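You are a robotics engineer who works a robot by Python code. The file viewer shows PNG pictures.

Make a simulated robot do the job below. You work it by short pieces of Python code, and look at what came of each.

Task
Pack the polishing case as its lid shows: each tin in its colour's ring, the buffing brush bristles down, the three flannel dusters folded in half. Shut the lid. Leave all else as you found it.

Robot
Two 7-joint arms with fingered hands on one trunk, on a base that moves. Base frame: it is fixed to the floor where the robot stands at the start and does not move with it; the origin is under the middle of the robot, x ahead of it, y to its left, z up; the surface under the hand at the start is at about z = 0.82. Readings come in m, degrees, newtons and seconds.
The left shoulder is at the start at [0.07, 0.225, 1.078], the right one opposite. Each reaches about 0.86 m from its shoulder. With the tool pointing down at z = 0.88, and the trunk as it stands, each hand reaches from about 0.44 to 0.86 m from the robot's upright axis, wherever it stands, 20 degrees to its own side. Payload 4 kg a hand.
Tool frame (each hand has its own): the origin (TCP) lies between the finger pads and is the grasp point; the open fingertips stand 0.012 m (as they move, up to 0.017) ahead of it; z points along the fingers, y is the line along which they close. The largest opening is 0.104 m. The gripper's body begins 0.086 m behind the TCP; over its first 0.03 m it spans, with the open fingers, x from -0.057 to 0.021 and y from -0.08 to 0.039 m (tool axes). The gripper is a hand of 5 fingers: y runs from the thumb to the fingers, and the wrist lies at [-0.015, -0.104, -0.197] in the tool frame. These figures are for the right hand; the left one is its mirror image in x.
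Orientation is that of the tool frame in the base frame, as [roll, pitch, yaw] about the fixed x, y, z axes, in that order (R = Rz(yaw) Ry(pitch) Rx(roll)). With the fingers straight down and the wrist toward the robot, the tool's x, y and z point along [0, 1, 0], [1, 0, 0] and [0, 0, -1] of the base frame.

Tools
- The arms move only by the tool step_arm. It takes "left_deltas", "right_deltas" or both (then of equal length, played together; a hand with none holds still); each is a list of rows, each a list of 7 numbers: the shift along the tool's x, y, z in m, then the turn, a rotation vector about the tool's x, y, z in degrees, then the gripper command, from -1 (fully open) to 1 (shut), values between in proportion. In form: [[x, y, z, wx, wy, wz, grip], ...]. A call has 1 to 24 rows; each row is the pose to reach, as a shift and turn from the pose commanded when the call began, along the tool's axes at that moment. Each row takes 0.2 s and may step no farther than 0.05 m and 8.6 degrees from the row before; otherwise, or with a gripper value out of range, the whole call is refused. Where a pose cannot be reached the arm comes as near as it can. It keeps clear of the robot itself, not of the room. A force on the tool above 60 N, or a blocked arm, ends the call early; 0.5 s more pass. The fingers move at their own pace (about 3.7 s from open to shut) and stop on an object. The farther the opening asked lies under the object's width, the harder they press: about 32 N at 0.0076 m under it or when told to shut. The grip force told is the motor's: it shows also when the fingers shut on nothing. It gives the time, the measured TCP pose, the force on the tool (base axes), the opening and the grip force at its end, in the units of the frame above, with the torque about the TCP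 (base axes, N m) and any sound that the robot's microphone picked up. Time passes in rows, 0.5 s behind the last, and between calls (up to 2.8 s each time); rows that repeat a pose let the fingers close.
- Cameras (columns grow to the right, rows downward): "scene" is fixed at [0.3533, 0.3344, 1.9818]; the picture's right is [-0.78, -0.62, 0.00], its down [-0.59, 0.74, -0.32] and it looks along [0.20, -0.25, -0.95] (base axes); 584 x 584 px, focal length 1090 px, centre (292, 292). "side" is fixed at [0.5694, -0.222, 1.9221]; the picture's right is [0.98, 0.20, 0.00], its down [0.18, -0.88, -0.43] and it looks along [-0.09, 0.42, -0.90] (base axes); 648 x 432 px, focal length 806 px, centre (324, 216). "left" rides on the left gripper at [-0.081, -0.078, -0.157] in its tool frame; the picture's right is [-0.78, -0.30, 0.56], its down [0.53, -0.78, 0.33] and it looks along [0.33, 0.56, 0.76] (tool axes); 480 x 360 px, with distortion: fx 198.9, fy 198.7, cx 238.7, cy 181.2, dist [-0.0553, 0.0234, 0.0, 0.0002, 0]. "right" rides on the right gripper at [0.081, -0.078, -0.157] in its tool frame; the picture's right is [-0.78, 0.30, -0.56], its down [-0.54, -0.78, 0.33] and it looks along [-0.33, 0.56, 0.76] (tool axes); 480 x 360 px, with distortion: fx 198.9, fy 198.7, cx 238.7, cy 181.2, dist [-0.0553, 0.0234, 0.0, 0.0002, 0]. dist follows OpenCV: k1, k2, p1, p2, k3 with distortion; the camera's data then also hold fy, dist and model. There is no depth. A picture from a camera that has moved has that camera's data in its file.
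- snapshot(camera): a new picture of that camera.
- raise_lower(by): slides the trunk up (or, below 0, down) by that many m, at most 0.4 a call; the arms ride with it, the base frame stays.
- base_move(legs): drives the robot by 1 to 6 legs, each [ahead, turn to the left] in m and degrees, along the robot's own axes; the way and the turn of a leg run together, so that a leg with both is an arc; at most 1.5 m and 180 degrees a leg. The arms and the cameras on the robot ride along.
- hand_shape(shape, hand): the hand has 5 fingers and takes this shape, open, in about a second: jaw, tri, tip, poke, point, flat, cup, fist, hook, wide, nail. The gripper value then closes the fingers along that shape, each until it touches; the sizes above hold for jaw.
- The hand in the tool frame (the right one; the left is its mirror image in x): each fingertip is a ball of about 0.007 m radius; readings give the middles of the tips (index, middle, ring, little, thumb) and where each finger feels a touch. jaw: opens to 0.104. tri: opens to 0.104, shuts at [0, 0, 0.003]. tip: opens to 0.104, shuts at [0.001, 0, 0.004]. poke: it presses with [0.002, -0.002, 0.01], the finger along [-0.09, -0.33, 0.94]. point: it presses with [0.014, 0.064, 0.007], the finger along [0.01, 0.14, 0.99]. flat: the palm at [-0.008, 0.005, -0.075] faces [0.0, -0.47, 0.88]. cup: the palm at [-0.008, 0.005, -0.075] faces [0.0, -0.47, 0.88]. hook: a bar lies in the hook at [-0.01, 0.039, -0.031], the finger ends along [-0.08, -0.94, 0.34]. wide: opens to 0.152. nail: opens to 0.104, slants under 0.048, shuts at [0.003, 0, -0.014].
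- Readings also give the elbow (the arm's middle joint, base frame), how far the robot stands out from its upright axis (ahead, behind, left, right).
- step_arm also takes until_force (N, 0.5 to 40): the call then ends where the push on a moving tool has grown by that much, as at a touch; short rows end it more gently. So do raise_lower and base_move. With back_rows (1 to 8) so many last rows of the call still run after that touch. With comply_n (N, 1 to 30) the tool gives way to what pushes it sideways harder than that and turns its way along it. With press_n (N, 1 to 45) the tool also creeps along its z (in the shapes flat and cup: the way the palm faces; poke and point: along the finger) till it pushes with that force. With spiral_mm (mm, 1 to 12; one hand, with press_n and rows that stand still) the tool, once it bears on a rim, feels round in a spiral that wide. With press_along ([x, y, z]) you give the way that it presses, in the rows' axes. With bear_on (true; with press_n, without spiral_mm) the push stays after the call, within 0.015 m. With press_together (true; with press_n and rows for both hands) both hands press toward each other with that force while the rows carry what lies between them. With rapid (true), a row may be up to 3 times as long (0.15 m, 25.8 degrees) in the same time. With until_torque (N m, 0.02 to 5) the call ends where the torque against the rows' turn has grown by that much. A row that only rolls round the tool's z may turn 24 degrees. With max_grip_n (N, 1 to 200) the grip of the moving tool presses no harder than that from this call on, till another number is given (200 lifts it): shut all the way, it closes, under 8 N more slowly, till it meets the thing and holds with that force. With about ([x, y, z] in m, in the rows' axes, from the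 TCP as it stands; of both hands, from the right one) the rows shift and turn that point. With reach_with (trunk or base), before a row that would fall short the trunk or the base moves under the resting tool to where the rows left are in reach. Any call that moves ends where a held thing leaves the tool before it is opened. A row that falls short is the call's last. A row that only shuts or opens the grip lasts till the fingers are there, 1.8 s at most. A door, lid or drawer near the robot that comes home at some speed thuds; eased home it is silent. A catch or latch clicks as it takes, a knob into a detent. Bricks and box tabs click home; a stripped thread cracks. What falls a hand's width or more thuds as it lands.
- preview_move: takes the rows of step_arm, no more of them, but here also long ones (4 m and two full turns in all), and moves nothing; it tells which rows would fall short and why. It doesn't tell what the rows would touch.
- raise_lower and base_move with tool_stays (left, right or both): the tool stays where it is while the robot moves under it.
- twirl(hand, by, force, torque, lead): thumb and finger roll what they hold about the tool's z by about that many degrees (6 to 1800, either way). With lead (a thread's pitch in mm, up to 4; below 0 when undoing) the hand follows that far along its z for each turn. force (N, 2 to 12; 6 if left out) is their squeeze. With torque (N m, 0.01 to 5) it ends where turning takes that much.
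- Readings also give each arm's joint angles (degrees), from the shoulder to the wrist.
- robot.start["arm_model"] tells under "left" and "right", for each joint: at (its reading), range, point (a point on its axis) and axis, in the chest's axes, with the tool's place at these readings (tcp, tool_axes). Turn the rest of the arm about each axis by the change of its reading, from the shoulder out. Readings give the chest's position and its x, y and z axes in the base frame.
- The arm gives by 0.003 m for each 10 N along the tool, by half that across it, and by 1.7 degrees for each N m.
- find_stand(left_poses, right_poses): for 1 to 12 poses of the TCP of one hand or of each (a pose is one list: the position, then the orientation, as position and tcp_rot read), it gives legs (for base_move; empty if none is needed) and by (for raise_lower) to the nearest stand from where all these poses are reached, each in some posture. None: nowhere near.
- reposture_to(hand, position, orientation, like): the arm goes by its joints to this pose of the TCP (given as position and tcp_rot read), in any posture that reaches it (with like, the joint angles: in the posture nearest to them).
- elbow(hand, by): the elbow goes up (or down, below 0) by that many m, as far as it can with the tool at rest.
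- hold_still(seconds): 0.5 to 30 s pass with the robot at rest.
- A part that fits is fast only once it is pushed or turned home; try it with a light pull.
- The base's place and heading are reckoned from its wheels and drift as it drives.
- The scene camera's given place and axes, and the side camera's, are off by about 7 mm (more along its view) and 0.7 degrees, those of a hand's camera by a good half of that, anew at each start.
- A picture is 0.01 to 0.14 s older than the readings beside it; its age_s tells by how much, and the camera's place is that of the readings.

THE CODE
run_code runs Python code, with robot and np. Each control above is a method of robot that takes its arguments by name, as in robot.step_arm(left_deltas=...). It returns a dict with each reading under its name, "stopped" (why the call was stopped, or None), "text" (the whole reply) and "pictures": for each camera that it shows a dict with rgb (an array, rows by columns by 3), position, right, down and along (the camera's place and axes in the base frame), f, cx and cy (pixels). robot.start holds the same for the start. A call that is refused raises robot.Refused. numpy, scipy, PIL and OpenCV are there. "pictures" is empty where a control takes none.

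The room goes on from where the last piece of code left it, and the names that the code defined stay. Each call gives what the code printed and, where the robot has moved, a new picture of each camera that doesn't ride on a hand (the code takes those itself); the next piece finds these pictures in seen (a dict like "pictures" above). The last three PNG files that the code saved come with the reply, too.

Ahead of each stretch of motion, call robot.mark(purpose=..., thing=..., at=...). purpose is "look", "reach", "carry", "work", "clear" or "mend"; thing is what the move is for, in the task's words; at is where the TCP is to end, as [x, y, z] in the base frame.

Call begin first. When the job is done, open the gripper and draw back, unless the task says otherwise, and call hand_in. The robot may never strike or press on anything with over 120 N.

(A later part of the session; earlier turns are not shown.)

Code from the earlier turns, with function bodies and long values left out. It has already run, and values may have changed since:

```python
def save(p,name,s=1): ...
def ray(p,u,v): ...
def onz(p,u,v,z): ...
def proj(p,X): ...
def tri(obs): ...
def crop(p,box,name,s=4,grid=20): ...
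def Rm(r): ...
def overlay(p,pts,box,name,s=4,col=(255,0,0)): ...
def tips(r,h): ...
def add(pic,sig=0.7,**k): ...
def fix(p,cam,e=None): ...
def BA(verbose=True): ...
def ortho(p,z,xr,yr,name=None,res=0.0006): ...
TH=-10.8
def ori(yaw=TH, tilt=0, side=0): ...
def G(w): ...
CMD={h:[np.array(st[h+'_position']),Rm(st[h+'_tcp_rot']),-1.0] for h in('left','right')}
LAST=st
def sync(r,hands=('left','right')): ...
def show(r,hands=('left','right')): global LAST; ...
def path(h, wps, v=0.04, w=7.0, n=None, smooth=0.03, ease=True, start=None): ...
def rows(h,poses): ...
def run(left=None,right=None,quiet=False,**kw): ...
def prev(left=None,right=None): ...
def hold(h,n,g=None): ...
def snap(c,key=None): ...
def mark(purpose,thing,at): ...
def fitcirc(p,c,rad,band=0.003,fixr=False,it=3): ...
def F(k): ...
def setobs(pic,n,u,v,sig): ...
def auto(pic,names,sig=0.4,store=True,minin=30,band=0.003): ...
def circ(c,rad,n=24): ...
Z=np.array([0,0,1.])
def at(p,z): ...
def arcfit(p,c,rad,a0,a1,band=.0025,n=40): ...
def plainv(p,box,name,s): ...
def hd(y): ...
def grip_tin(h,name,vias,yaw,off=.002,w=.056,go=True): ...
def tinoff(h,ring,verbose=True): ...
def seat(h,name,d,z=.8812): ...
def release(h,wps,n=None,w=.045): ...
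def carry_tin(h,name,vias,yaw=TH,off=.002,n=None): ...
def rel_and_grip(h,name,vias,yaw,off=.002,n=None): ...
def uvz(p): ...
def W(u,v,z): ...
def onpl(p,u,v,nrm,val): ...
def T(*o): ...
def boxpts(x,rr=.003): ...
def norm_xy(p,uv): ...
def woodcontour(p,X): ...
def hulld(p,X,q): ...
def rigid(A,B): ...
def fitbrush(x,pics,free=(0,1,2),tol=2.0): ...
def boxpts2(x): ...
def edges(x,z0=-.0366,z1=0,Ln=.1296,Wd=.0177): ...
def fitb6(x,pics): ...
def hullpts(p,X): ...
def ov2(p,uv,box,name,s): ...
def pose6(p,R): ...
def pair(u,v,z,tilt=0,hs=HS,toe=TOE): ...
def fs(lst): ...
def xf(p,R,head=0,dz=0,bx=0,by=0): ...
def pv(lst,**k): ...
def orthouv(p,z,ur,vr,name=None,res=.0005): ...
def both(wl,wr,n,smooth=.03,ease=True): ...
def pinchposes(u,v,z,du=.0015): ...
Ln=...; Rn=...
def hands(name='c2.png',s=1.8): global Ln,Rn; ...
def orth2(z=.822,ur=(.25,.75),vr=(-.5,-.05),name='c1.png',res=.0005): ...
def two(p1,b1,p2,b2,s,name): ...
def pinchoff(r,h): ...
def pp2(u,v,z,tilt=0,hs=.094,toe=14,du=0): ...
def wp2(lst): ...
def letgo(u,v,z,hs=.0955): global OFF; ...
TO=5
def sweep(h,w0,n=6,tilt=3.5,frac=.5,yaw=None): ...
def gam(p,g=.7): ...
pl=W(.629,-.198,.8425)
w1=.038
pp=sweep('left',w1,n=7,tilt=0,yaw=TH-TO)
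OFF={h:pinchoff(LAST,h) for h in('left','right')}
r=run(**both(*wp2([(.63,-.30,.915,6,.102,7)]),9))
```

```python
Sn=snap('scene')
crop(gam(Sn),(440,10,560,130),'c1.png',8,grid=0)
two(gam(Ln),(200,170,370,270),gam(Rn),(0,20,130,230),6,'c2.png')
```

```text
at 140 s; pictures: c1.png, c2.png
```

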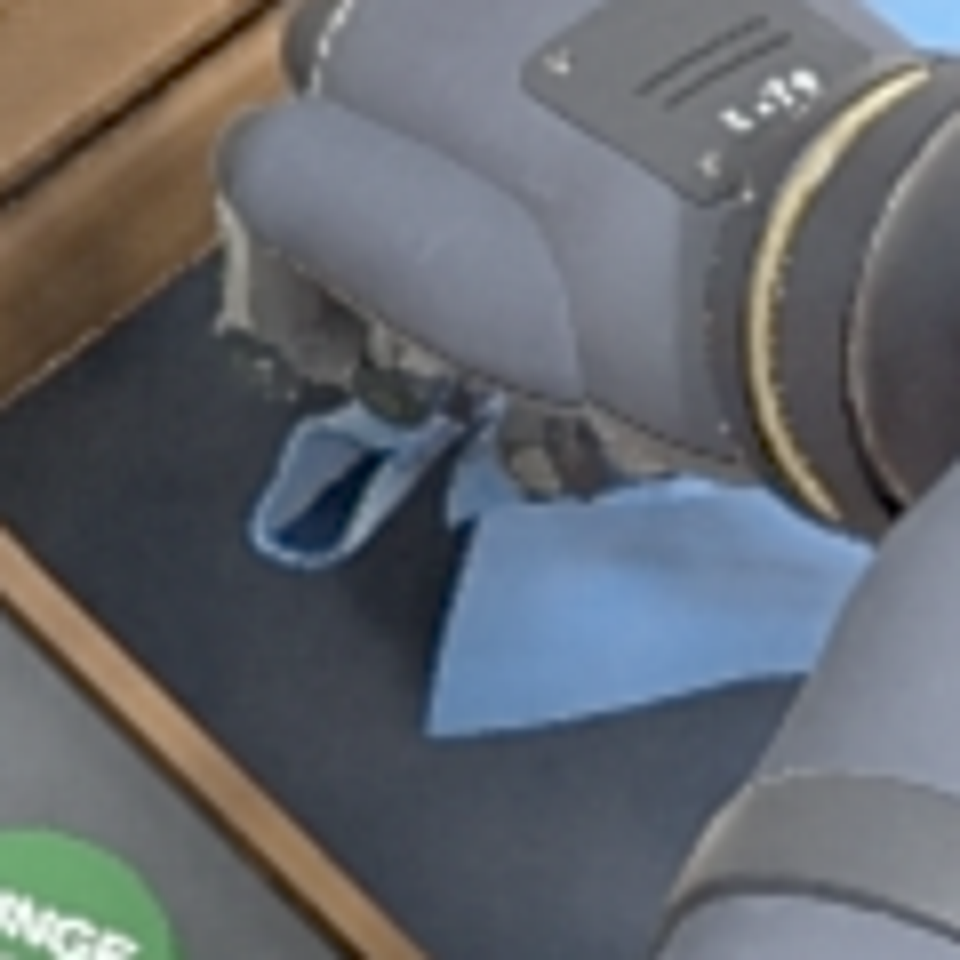

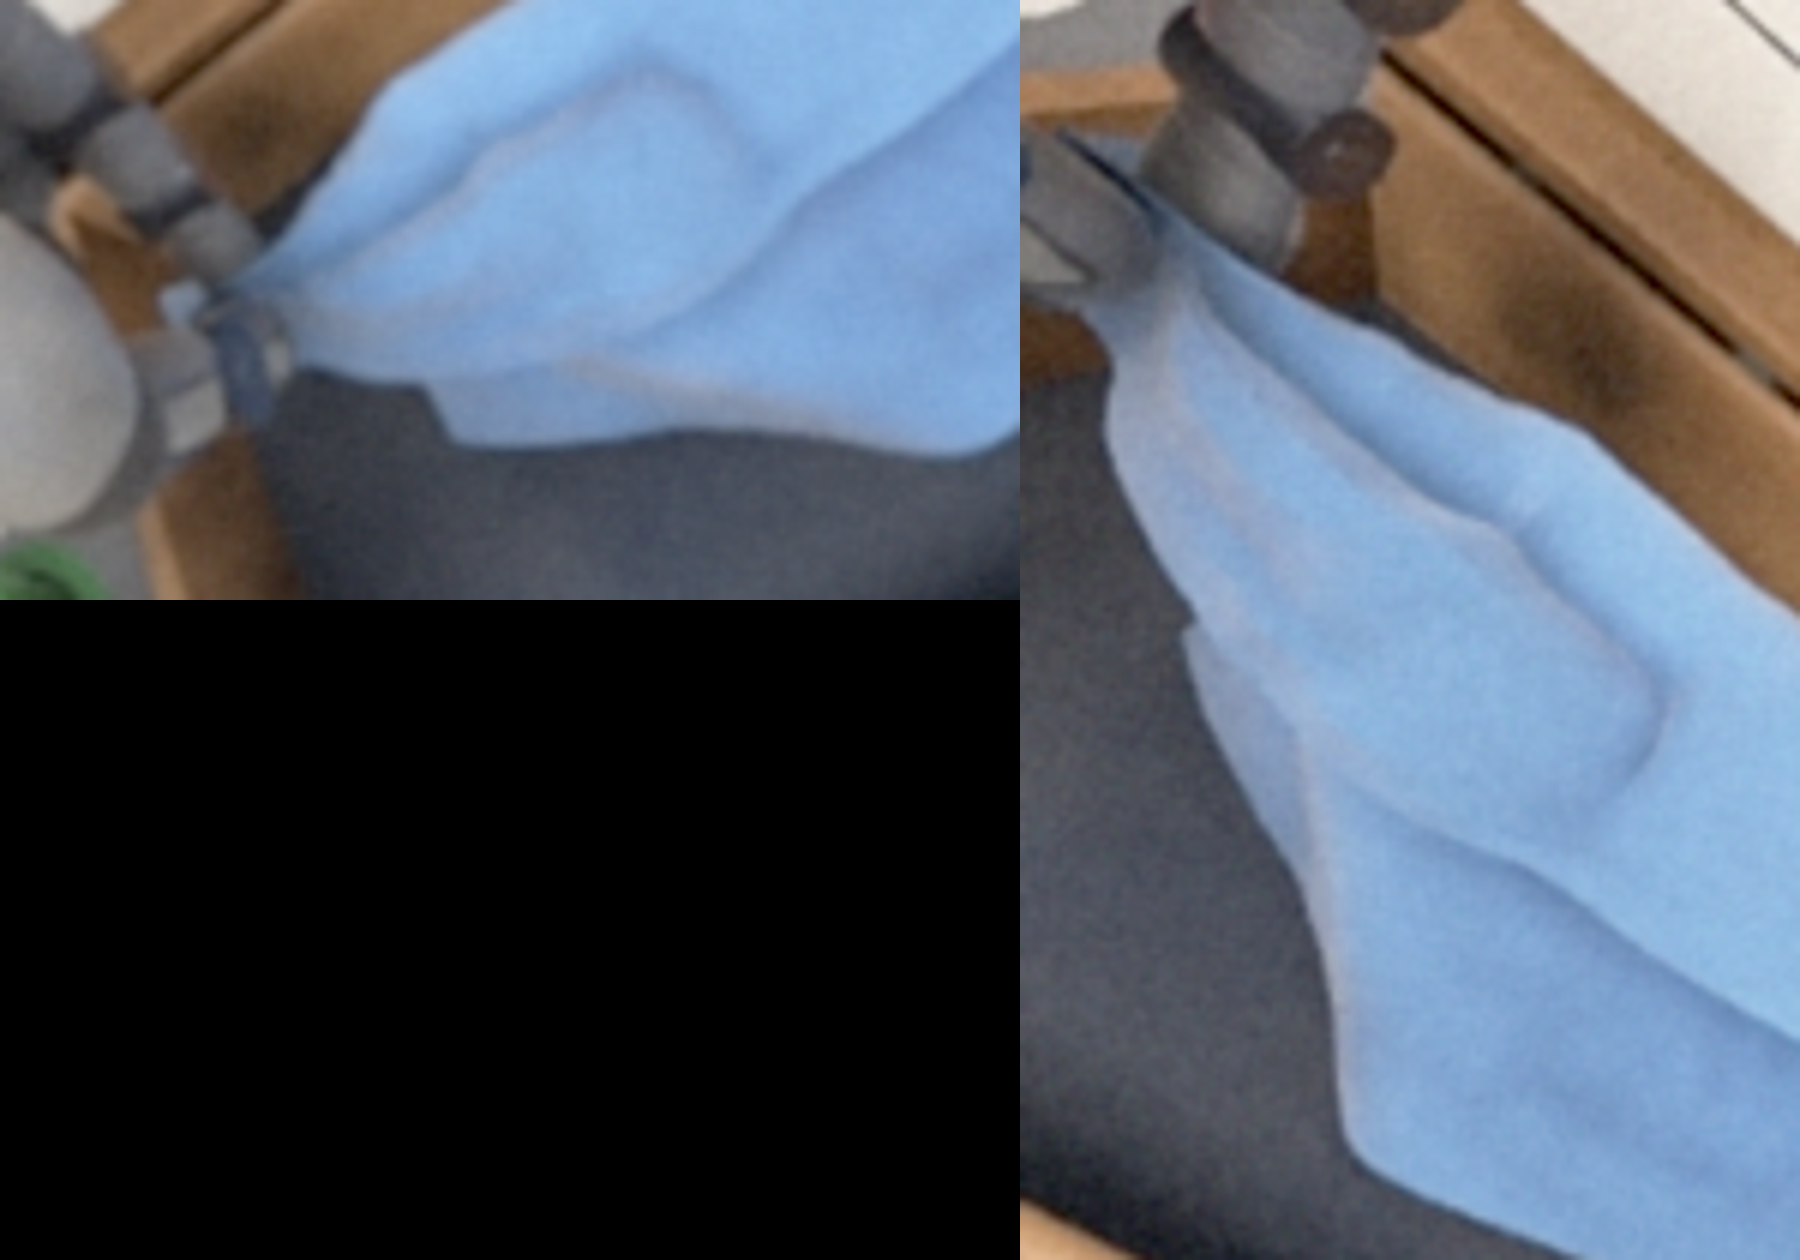

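```python
mark('mend','blue duster',W(.65,-.19,.845))
Rl=ori(TH-7,6);o=Rl@OFF['left']
ml=path('left',[(W(.645,-.192,.885)-o,Rl,None),(W(.655,-.188,.846)-o,None,None)],n=8,smooth=.01)
e=ml[-1][0];ml+=[(e,Rl,G(.02))]*3+path('left',[(at(e,.87),None,G(.03)),(W(.63,-.185,.895),ori(TH-7),None)],start=(e,Rl,G(.02)),n=5,smooth=.01)
Rr=CMD['right'][1];mr=path('right',[(W(.635,-.392,.895)-Rr@OFF['right'],ori(TH+9,6),None)],n=8)
r=run(left=ml,right=mr);hands();orth2(z=.83,ur=(.5,.75))
Sn=snap('scene');crop(gam(Sn),(440,10,560,130),'c3.png',8,grid=0)
```

```text
t 144.0 stopped None
left [0.5846, -0.2994, 0.8916] [-179.9, -0.1, 72.4] F [2.3, -1.2, 1.4] w 0.0288 gf 0.1 q [88.6, -13.6, -84.6, 52.2, 52.9, -75.7, 63.2] elb [0.404, 0.044, 1.071]
right [0.5516, -0.5051, 0.8992] [174.0, -0.1, 88.2] F [-0.5, -0.9, 1.2] w 0.0 gf 11.3 q [82.4, 64.0, -78.1, 86.5, -103.6, 52.9, -165.2] elb [0.119, -0.55, 1.06]
at 144 s; pictures: scene, side, c2.png, c1.png, c3.png
```

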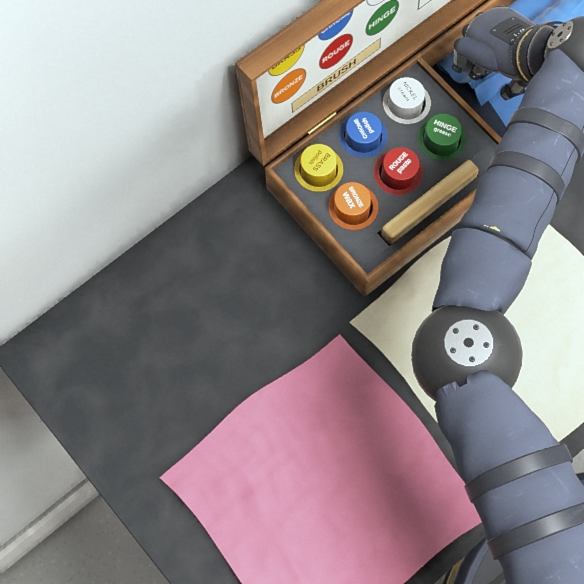

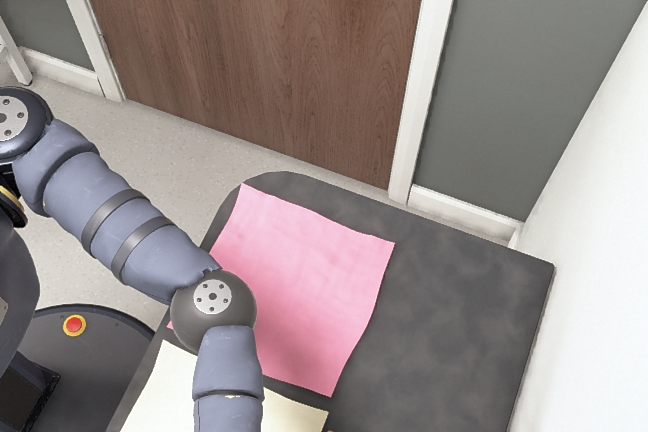

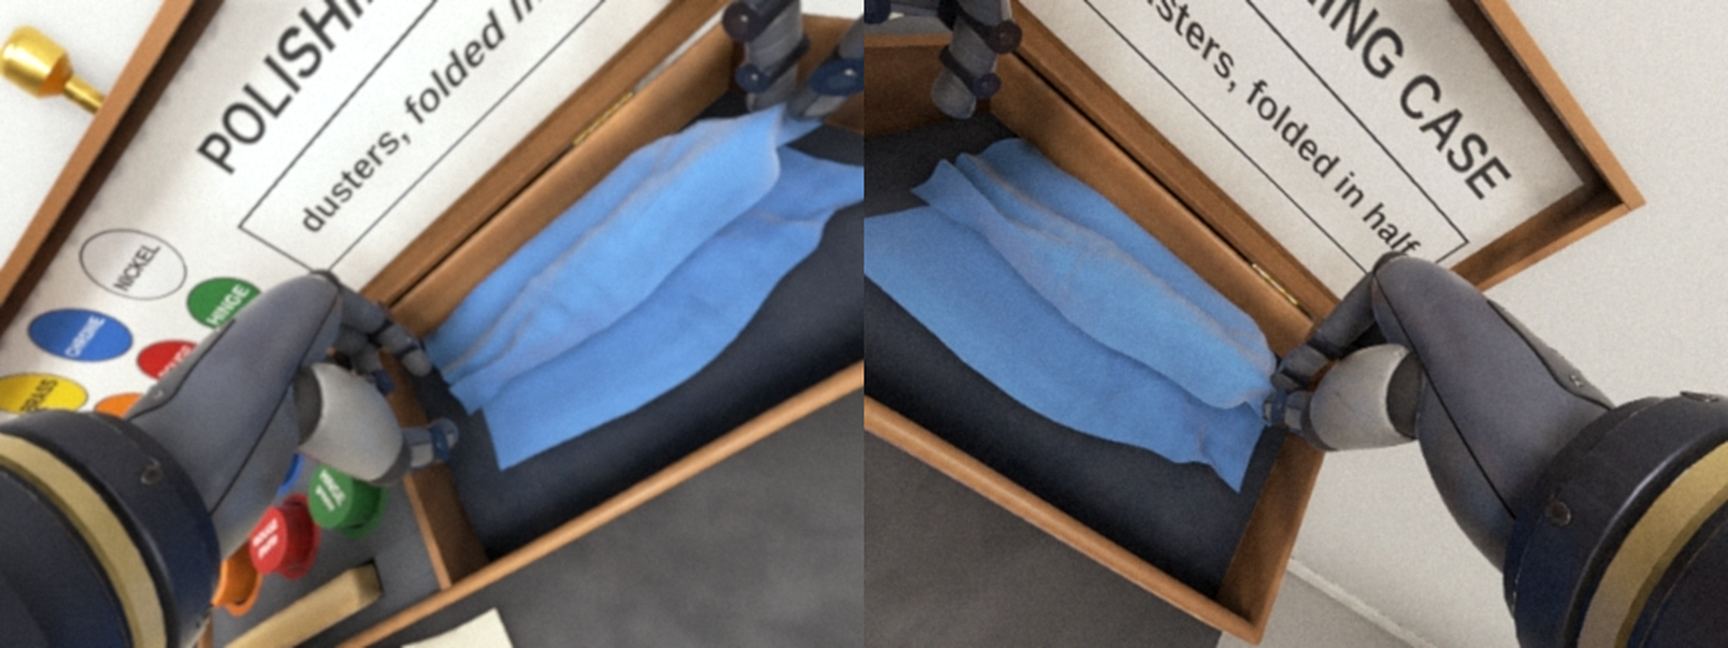

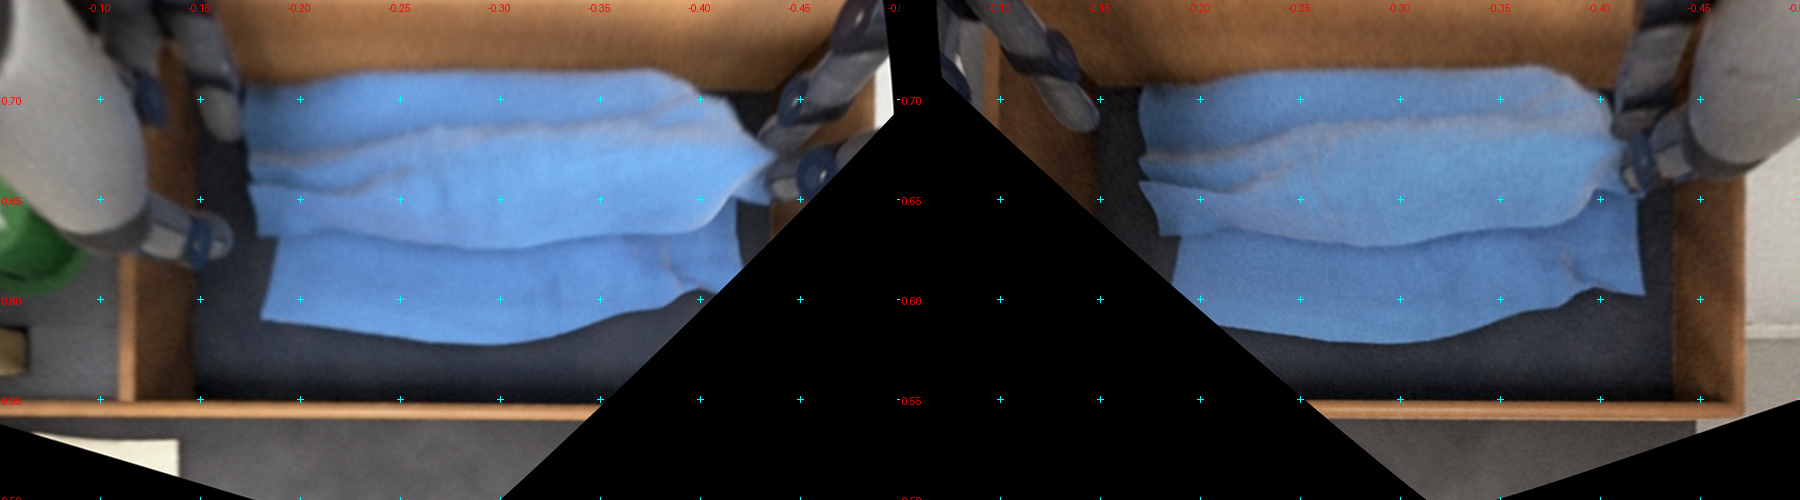

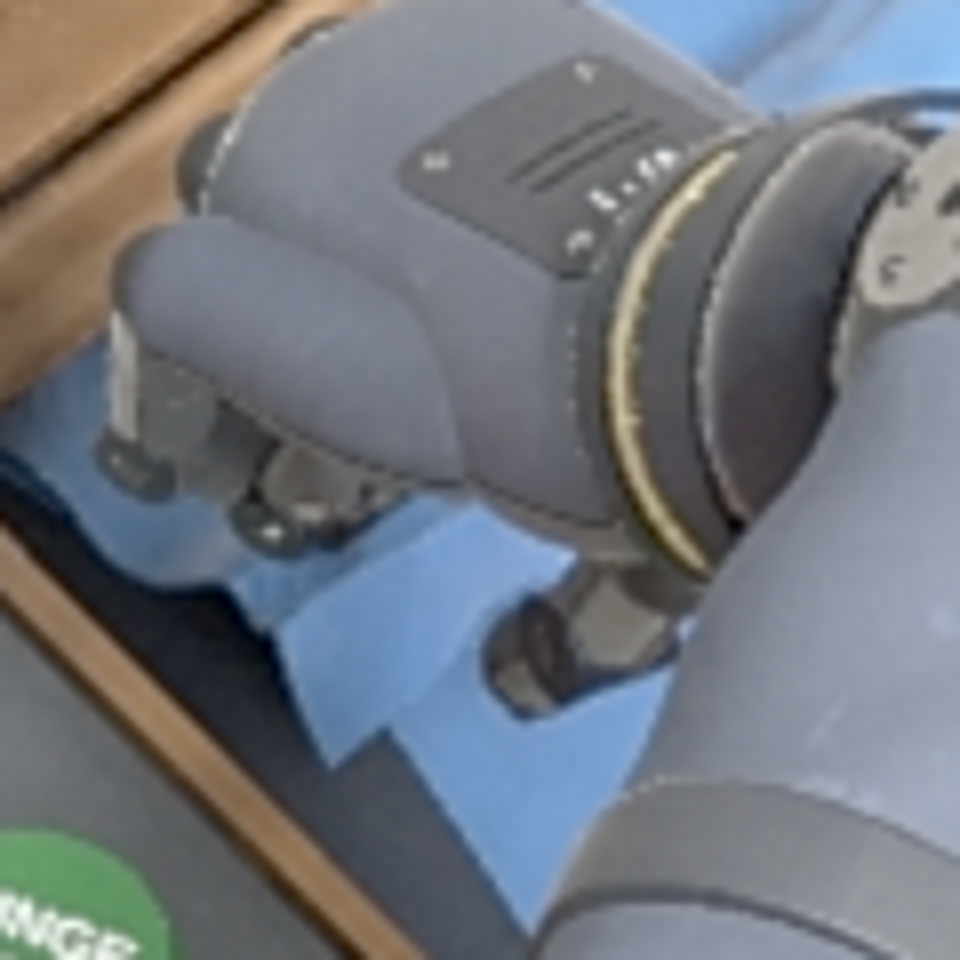

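```python
tcp=np.array(LAST['right_position']);Rt=Rm(LAST['right_tcp_rot'])
X,e=tri([(Ln,461,43),(Rn,226.7,227.8)]);print('IP',Rt.T@(X-tcp),e)
X,e=tri([(Ln,417,43),(Rn,231,203)]);print('DIP',Rt.T@(X-tcp),e)
for nm,u,v in[('IPback',228,237),('mid',240,240),('MCPring',250,247),('thenar',270,249),('thenar2',295,244)]:
    print(nm,[Rt.T@(onpl(Rn,u,v,Rt[:,0],tcp@Rt[:,0]+x)-tcp) for x in(0,.005)])
crop(gam(Rn),(200,160,330,270),'c1.png',8,grid=10)
```

```text
IP [ 0.0078 -0.0143 -0.01  ] [0.0028, 0.0028]
DIP [ 0.0112  0.0086 -0.008 ] [0.0024, 0.0024]
IPback [array([ 0.    , -0.0202, -0.    ]), array([ 0.005 , -0.0237, -0.0101])]
mid [array([-0.    , -0.0254, -0.0217]), array([ 0.005 , -0.0286, -0.0303])]
MCPring [array([-0.    , -0.0324, -0.0379]), array([ 0.005 , -0.0352, -0.0455])]
thenar [array([-0.    , -0.0355, -0.0596]), array([ 0.005 , -0.0381, -0.0658])]
thenar2 [array([-0.    , -0.0342, -0.0792]), array([ 0.005 , -0.0369, -0.0841])]
at 144 s; pictures: c1.png
```

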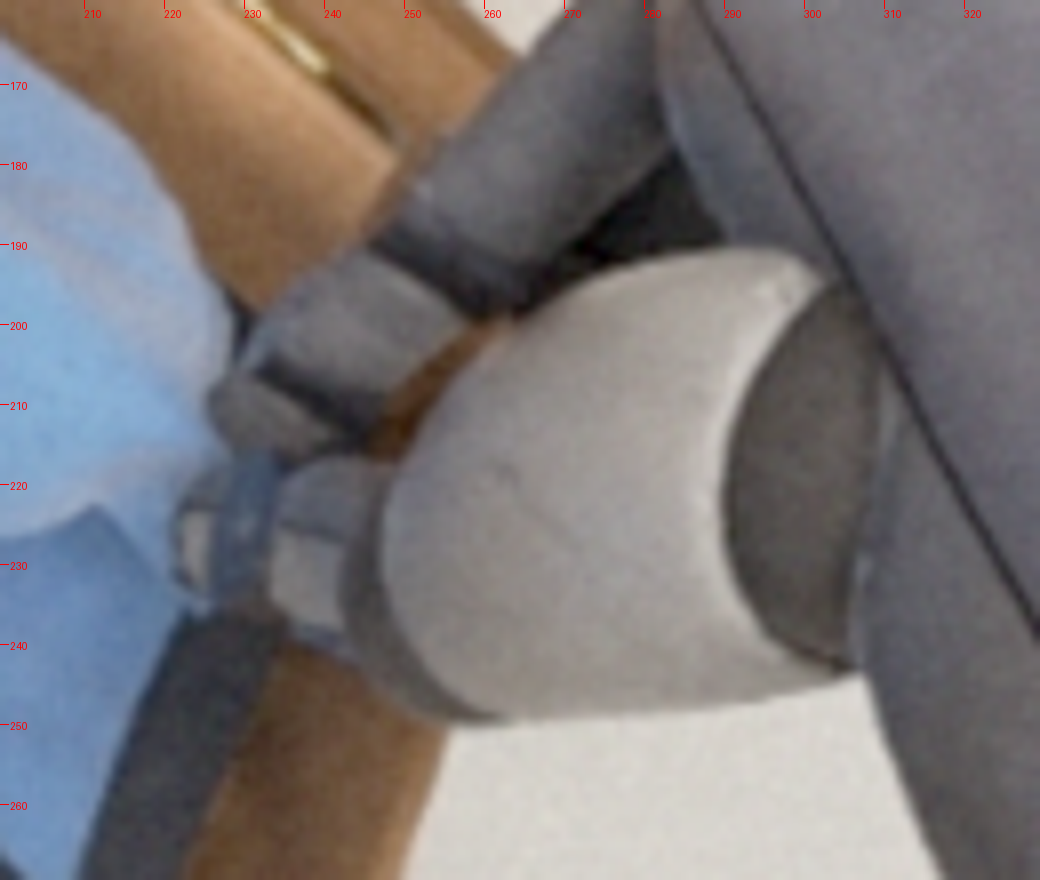

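```python
Rl=ori(TH-7,-3);pl=W(.634,-.1835,.8445)
ml=path('left',[(at(pl,.865),Rl,G(.001)),(pl,None,None)],n=9,smooth=.008)
Rr=ori(TH+8,3);mr=path('right',[(W(.618,-.398,.868)-Rr@OFF['right'],Rr,None)],n=9)
q=prev(left=ml,right=mr)
if 'every row is in reach' in q['text']:
    mark('mend','blue duster',W(.587,-.178,.84))
    r=run(left=ml,right=mr)
    c=CMD['left'][0]
    pp=hold('left',4)+path('left',[(W(.587,-.179,c[2]),None,None)],n=8)
    r=run(left=pp,press_n=4.5);print(r['left_fingertips']);hands();orth2(z=.83,ur=(.5,.75))
```

```text
every row is in reach
left fingertips at the last pose, as now bent (base frame): [[0.61, -0.305, 0.836], [0.591, -0.289, 0.888], [0.593, -0.273, 0.897], [0.596, -0.263, 0.904], [0.567, -0.291, 0.839]]
right fingertips at the last pose, as now bent (base frame): [[0.539, -0.507, 0.869], [0.528, -0.516, 0.931], [0.524, -0.532, 0.938], [0.524, -0.544, 0.943], [0.525, -0.508, 0.868]]
t 146.3 stopped None
left [0.5897, -0.2987, 0.841] [-176.9, 0.0, 72.4] F [2.4, -1.0, 2.2] w 0.0 gf 12.5 q [83.7, -15.4, -85.2, 46.2, 52.1, -72.1, 60.4] elb [0.397, 0.036, 1.045]
right [0.5339, -0.5075, 0.8725] [177.1, -0.2, 87.2] F [-0.9, 0.1, -0.7] w 0.0 gf 12.0 q [80.4, 65.4, -79.1, 88.1, -104.2, 53.2, -163.7] elb [0.11, -0.552, 1.055]
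off target {'left': array([ 0.0011,  0.0001, -0.0048])}
t 149.0 stopped None
left [0.5442, -0.2857, 0.8397] [-177.0, 0.1, 72.3] F [4.2, -1.7, 3.6] w 0.0 gf 12.0 q [82.5, -9.8, -85.8, 63.5, 49.3, -78.7, 70.0] elb [0.412, 0.065, 1.037]
  > left_touch: [-, -, [0.0358, 0.0159, -0.0347], -, -]
[[-0.0029, 0.0034, 0.0038], [0.009, -0.0015, -0.0591], [0.0256, -0.0036, -0.0654], [0.0365, -0.0059, -0.0695], [0.0014, -0.0061, 0.0014]]
at 149 s; pictures: scene, side, c2.png, c1.png
```

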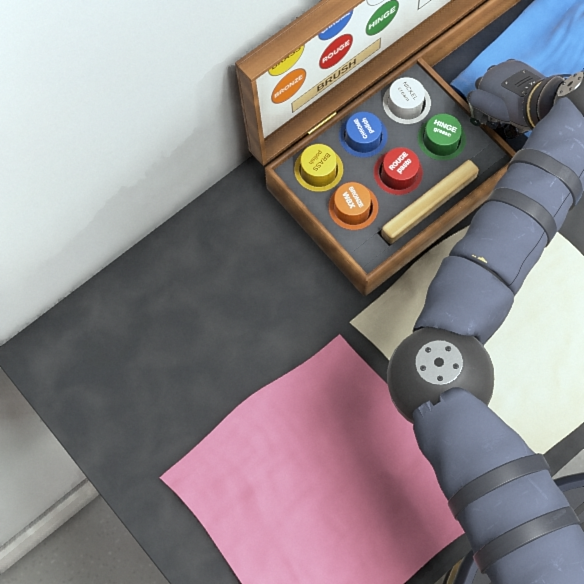

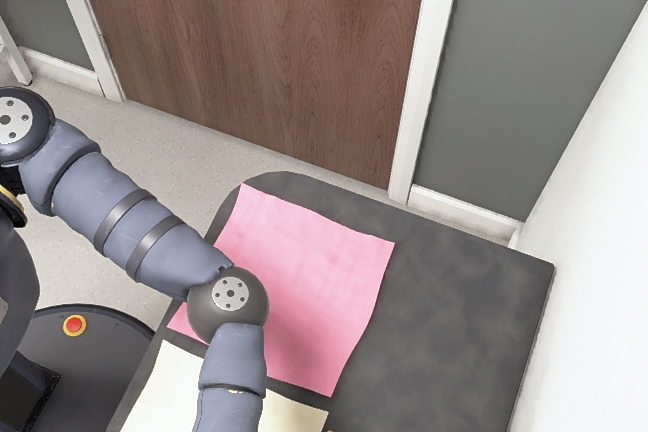

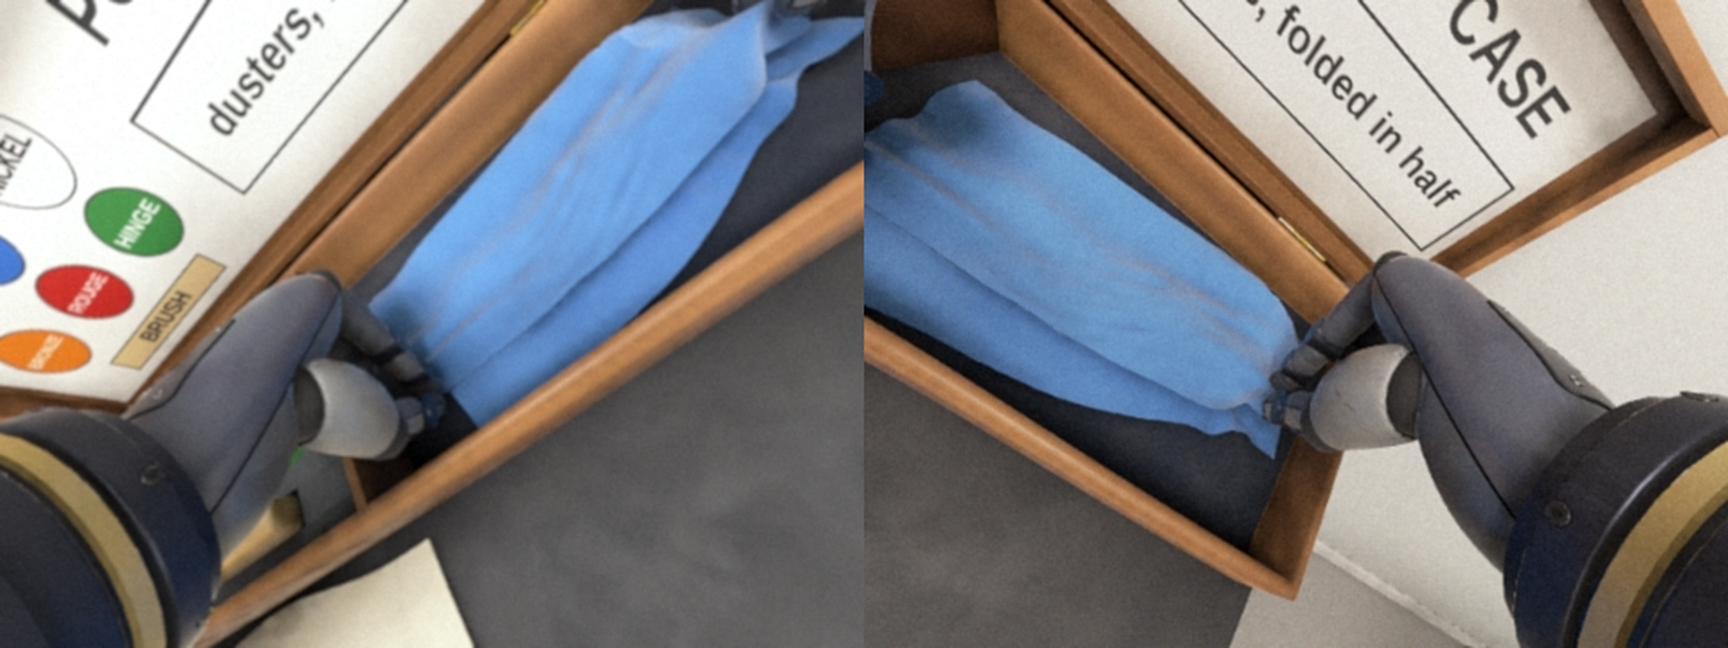

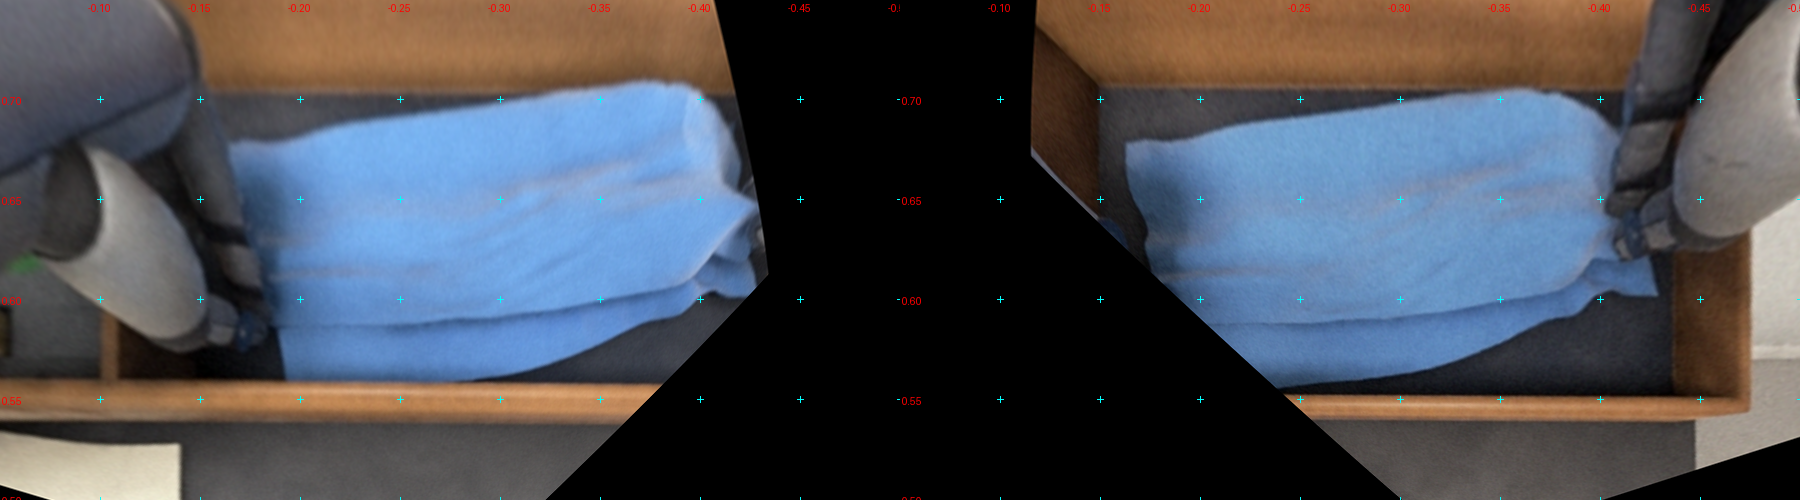

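```python
Rr=ori(TH+8,0)
mark('mend','blue duster',W(.60,-.408,.845))
r=run(right=path('right',[(W(.606,-.405,.853)-Rr@OFF['right'],Rr,None),(W(.600,-.409,.841)-Rr@OFF['right'],Rr,None)],n=5,smooth=.005))
hands();orth2(z=.832,ur=(.5,.75))
```

```text
t 150.5 stopped None
right [0.5146, -0.5146, 0.8458] [179.8, 0.0, 87.2] F [-1.1, 0.6, 1.4] w 0.0 gf 5.4 q [78.0, 67.2, -80.0, 88.9, -103.7, 52.6, -164.8] elb [0.1, -0.555, 1.05]
  > left_touch: [-, -, [0.0357, 0.0158, -0.035], -, -]
  > right_touch: [-, -, [-0.0325, 0.0155, -0.0308], -, -]
at 151 s; pictures: scene, side, c2.png, c1.png
```

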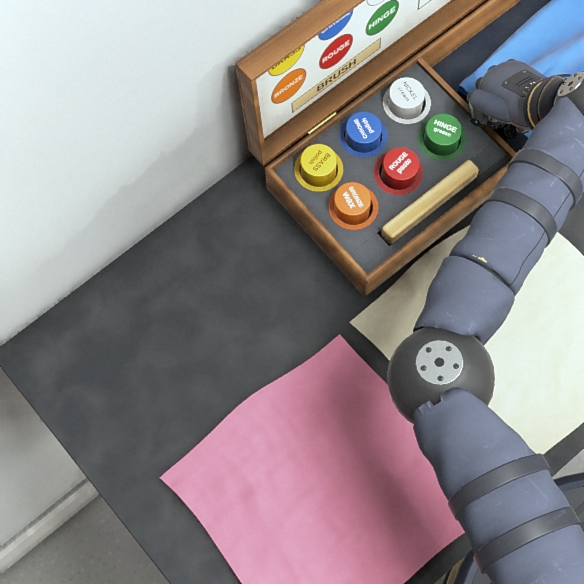

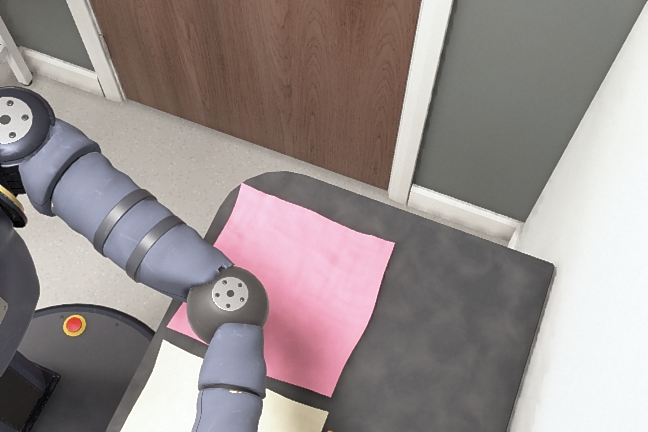

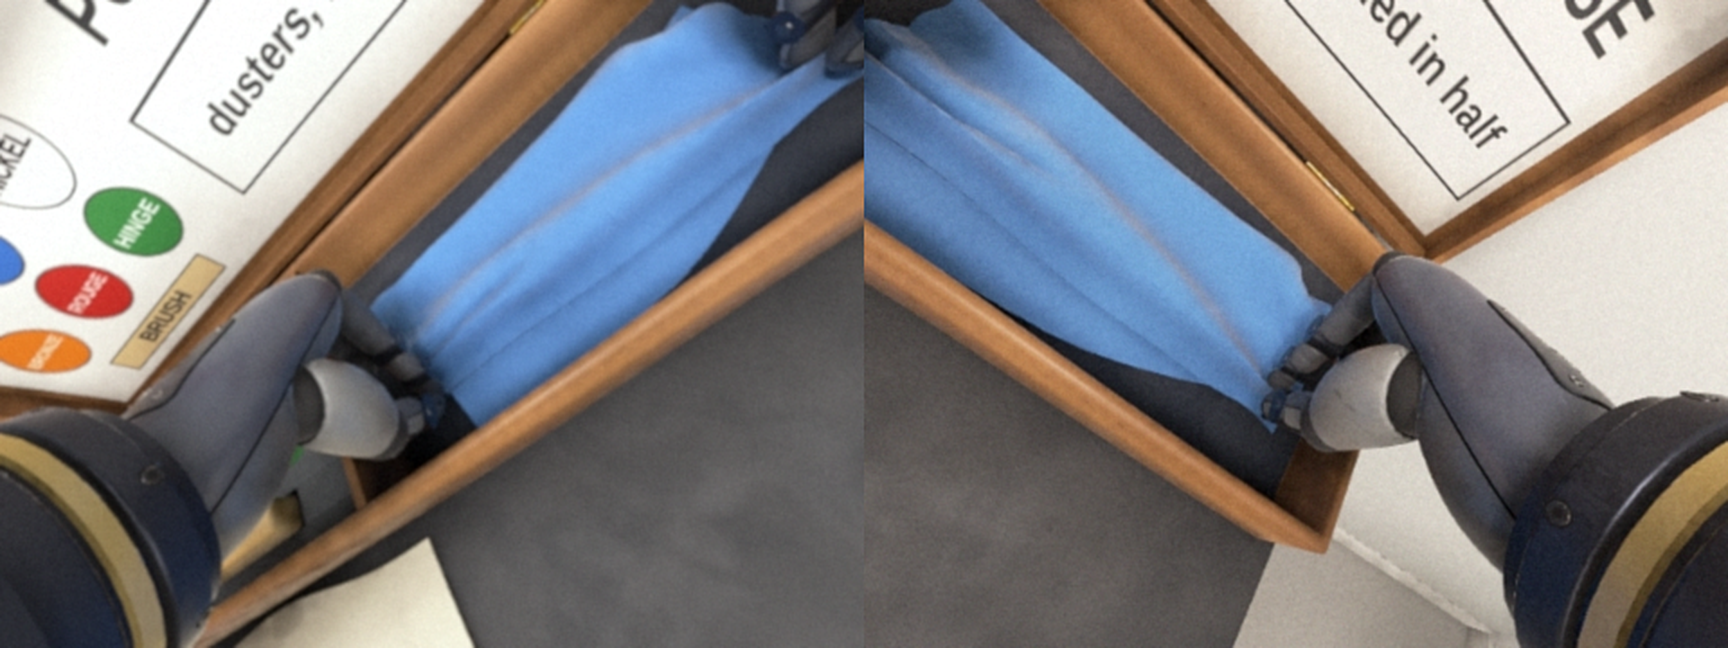

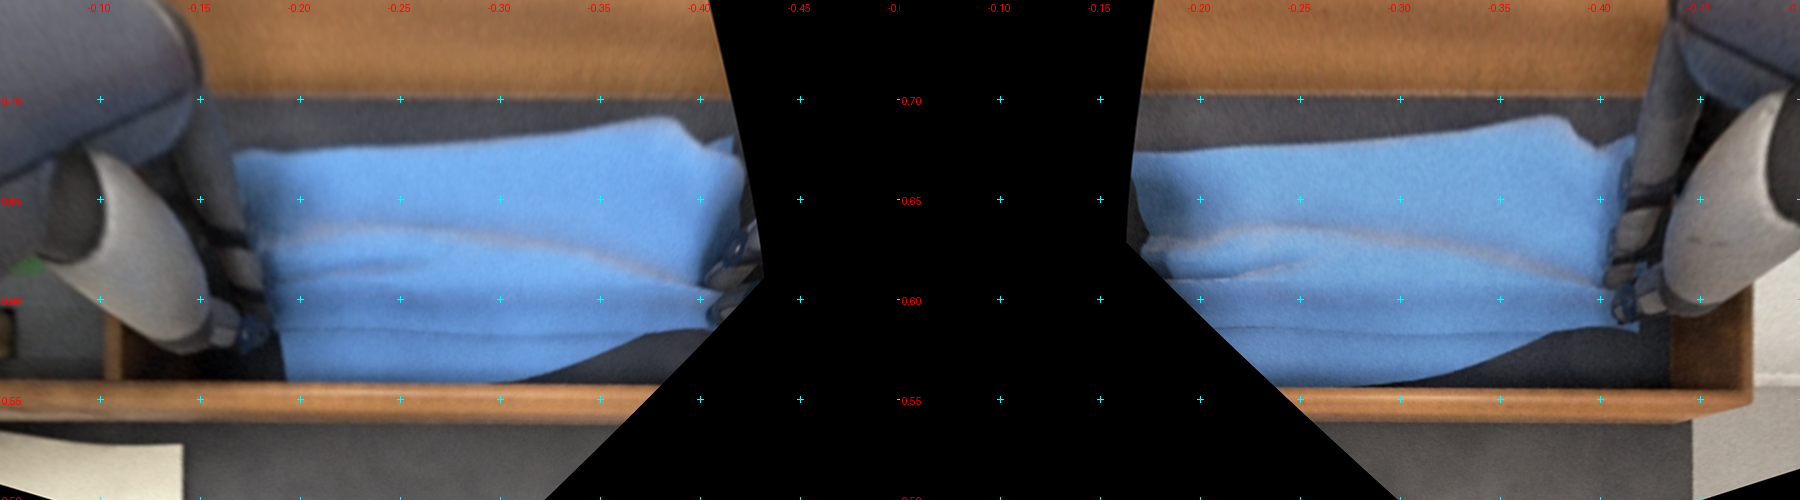

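```python
print(ori(0,0,10)[:,2])
Rl=ori(TH-5,0,10);c=CMD['left'][0].copy()
mark('mend','blue duster',W(.60,-.178,.865))
ml=path('left',[(c+.012*Z,None,None),(W(.60,-.178,.868),Rl,G(.03))],n=7,smooth=.005)
Rr=ori(TH+8,0);mr=path('right',[(W(.602,-.405,.856)-Rr@OFF['right'],Rr,1.0)],n=7)
q=prev(left=ml,right=mr)
if 'every row is in reach' in q['text']:
    r=run(left=ml,right=mr);hands();orth2(z=.832,ur=(.53,.72),vr=(-.33,-.13),res=.00022)
    Sn=snap('scene');crop(gam(Sn),(440,40,560,160),'c3.png',8,grid=0)
```

```text
[ 0.      0.1736 -0.9848]
every row is in reach
left fingertips at the last pose, as now bent (base frame): [[0.558, -0.29, 0.863], [0.554, -0.288, 0.927], [0.556, -0.273, 0.936], [0.558, -0.262, 0.942], [0.55, -0.284, 0.865]]
right fingertips at the last pose, as now bent (base frame): [[0.521, -0.509, 0.857], [0.515, -0.52, 0.92], [0.511, -0.536, 0.927], [0.51, -0.548, 0.932], [0.507, -0.512, 0.857]]
t 152.6 stopped None
left [0.5558, -0.2871, 0.8671] [-179.7, -10.0, 73.8] F [1.3, 0.6, 1.1] w 0.0257 gf 0.0 q [87.0, -16.8, -87.8, 54.4, 48.4, -84.7, 65.3] elb [0.394, 0.029, 1.062]
right [0.5173, -0.5115, 0.8603] [179.8, 0.0, 87.2] F [-1.9, 0.1, 1.2] w 0.0 gf 8.6 q [79.4, 66.8, -79.3, 89.1, -103.5, 54.8, -164.4] elb [0.103, -0.554, 1.054]
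at 154 s; pictures: scene, side, c2.png, c1.png, c3.png
```

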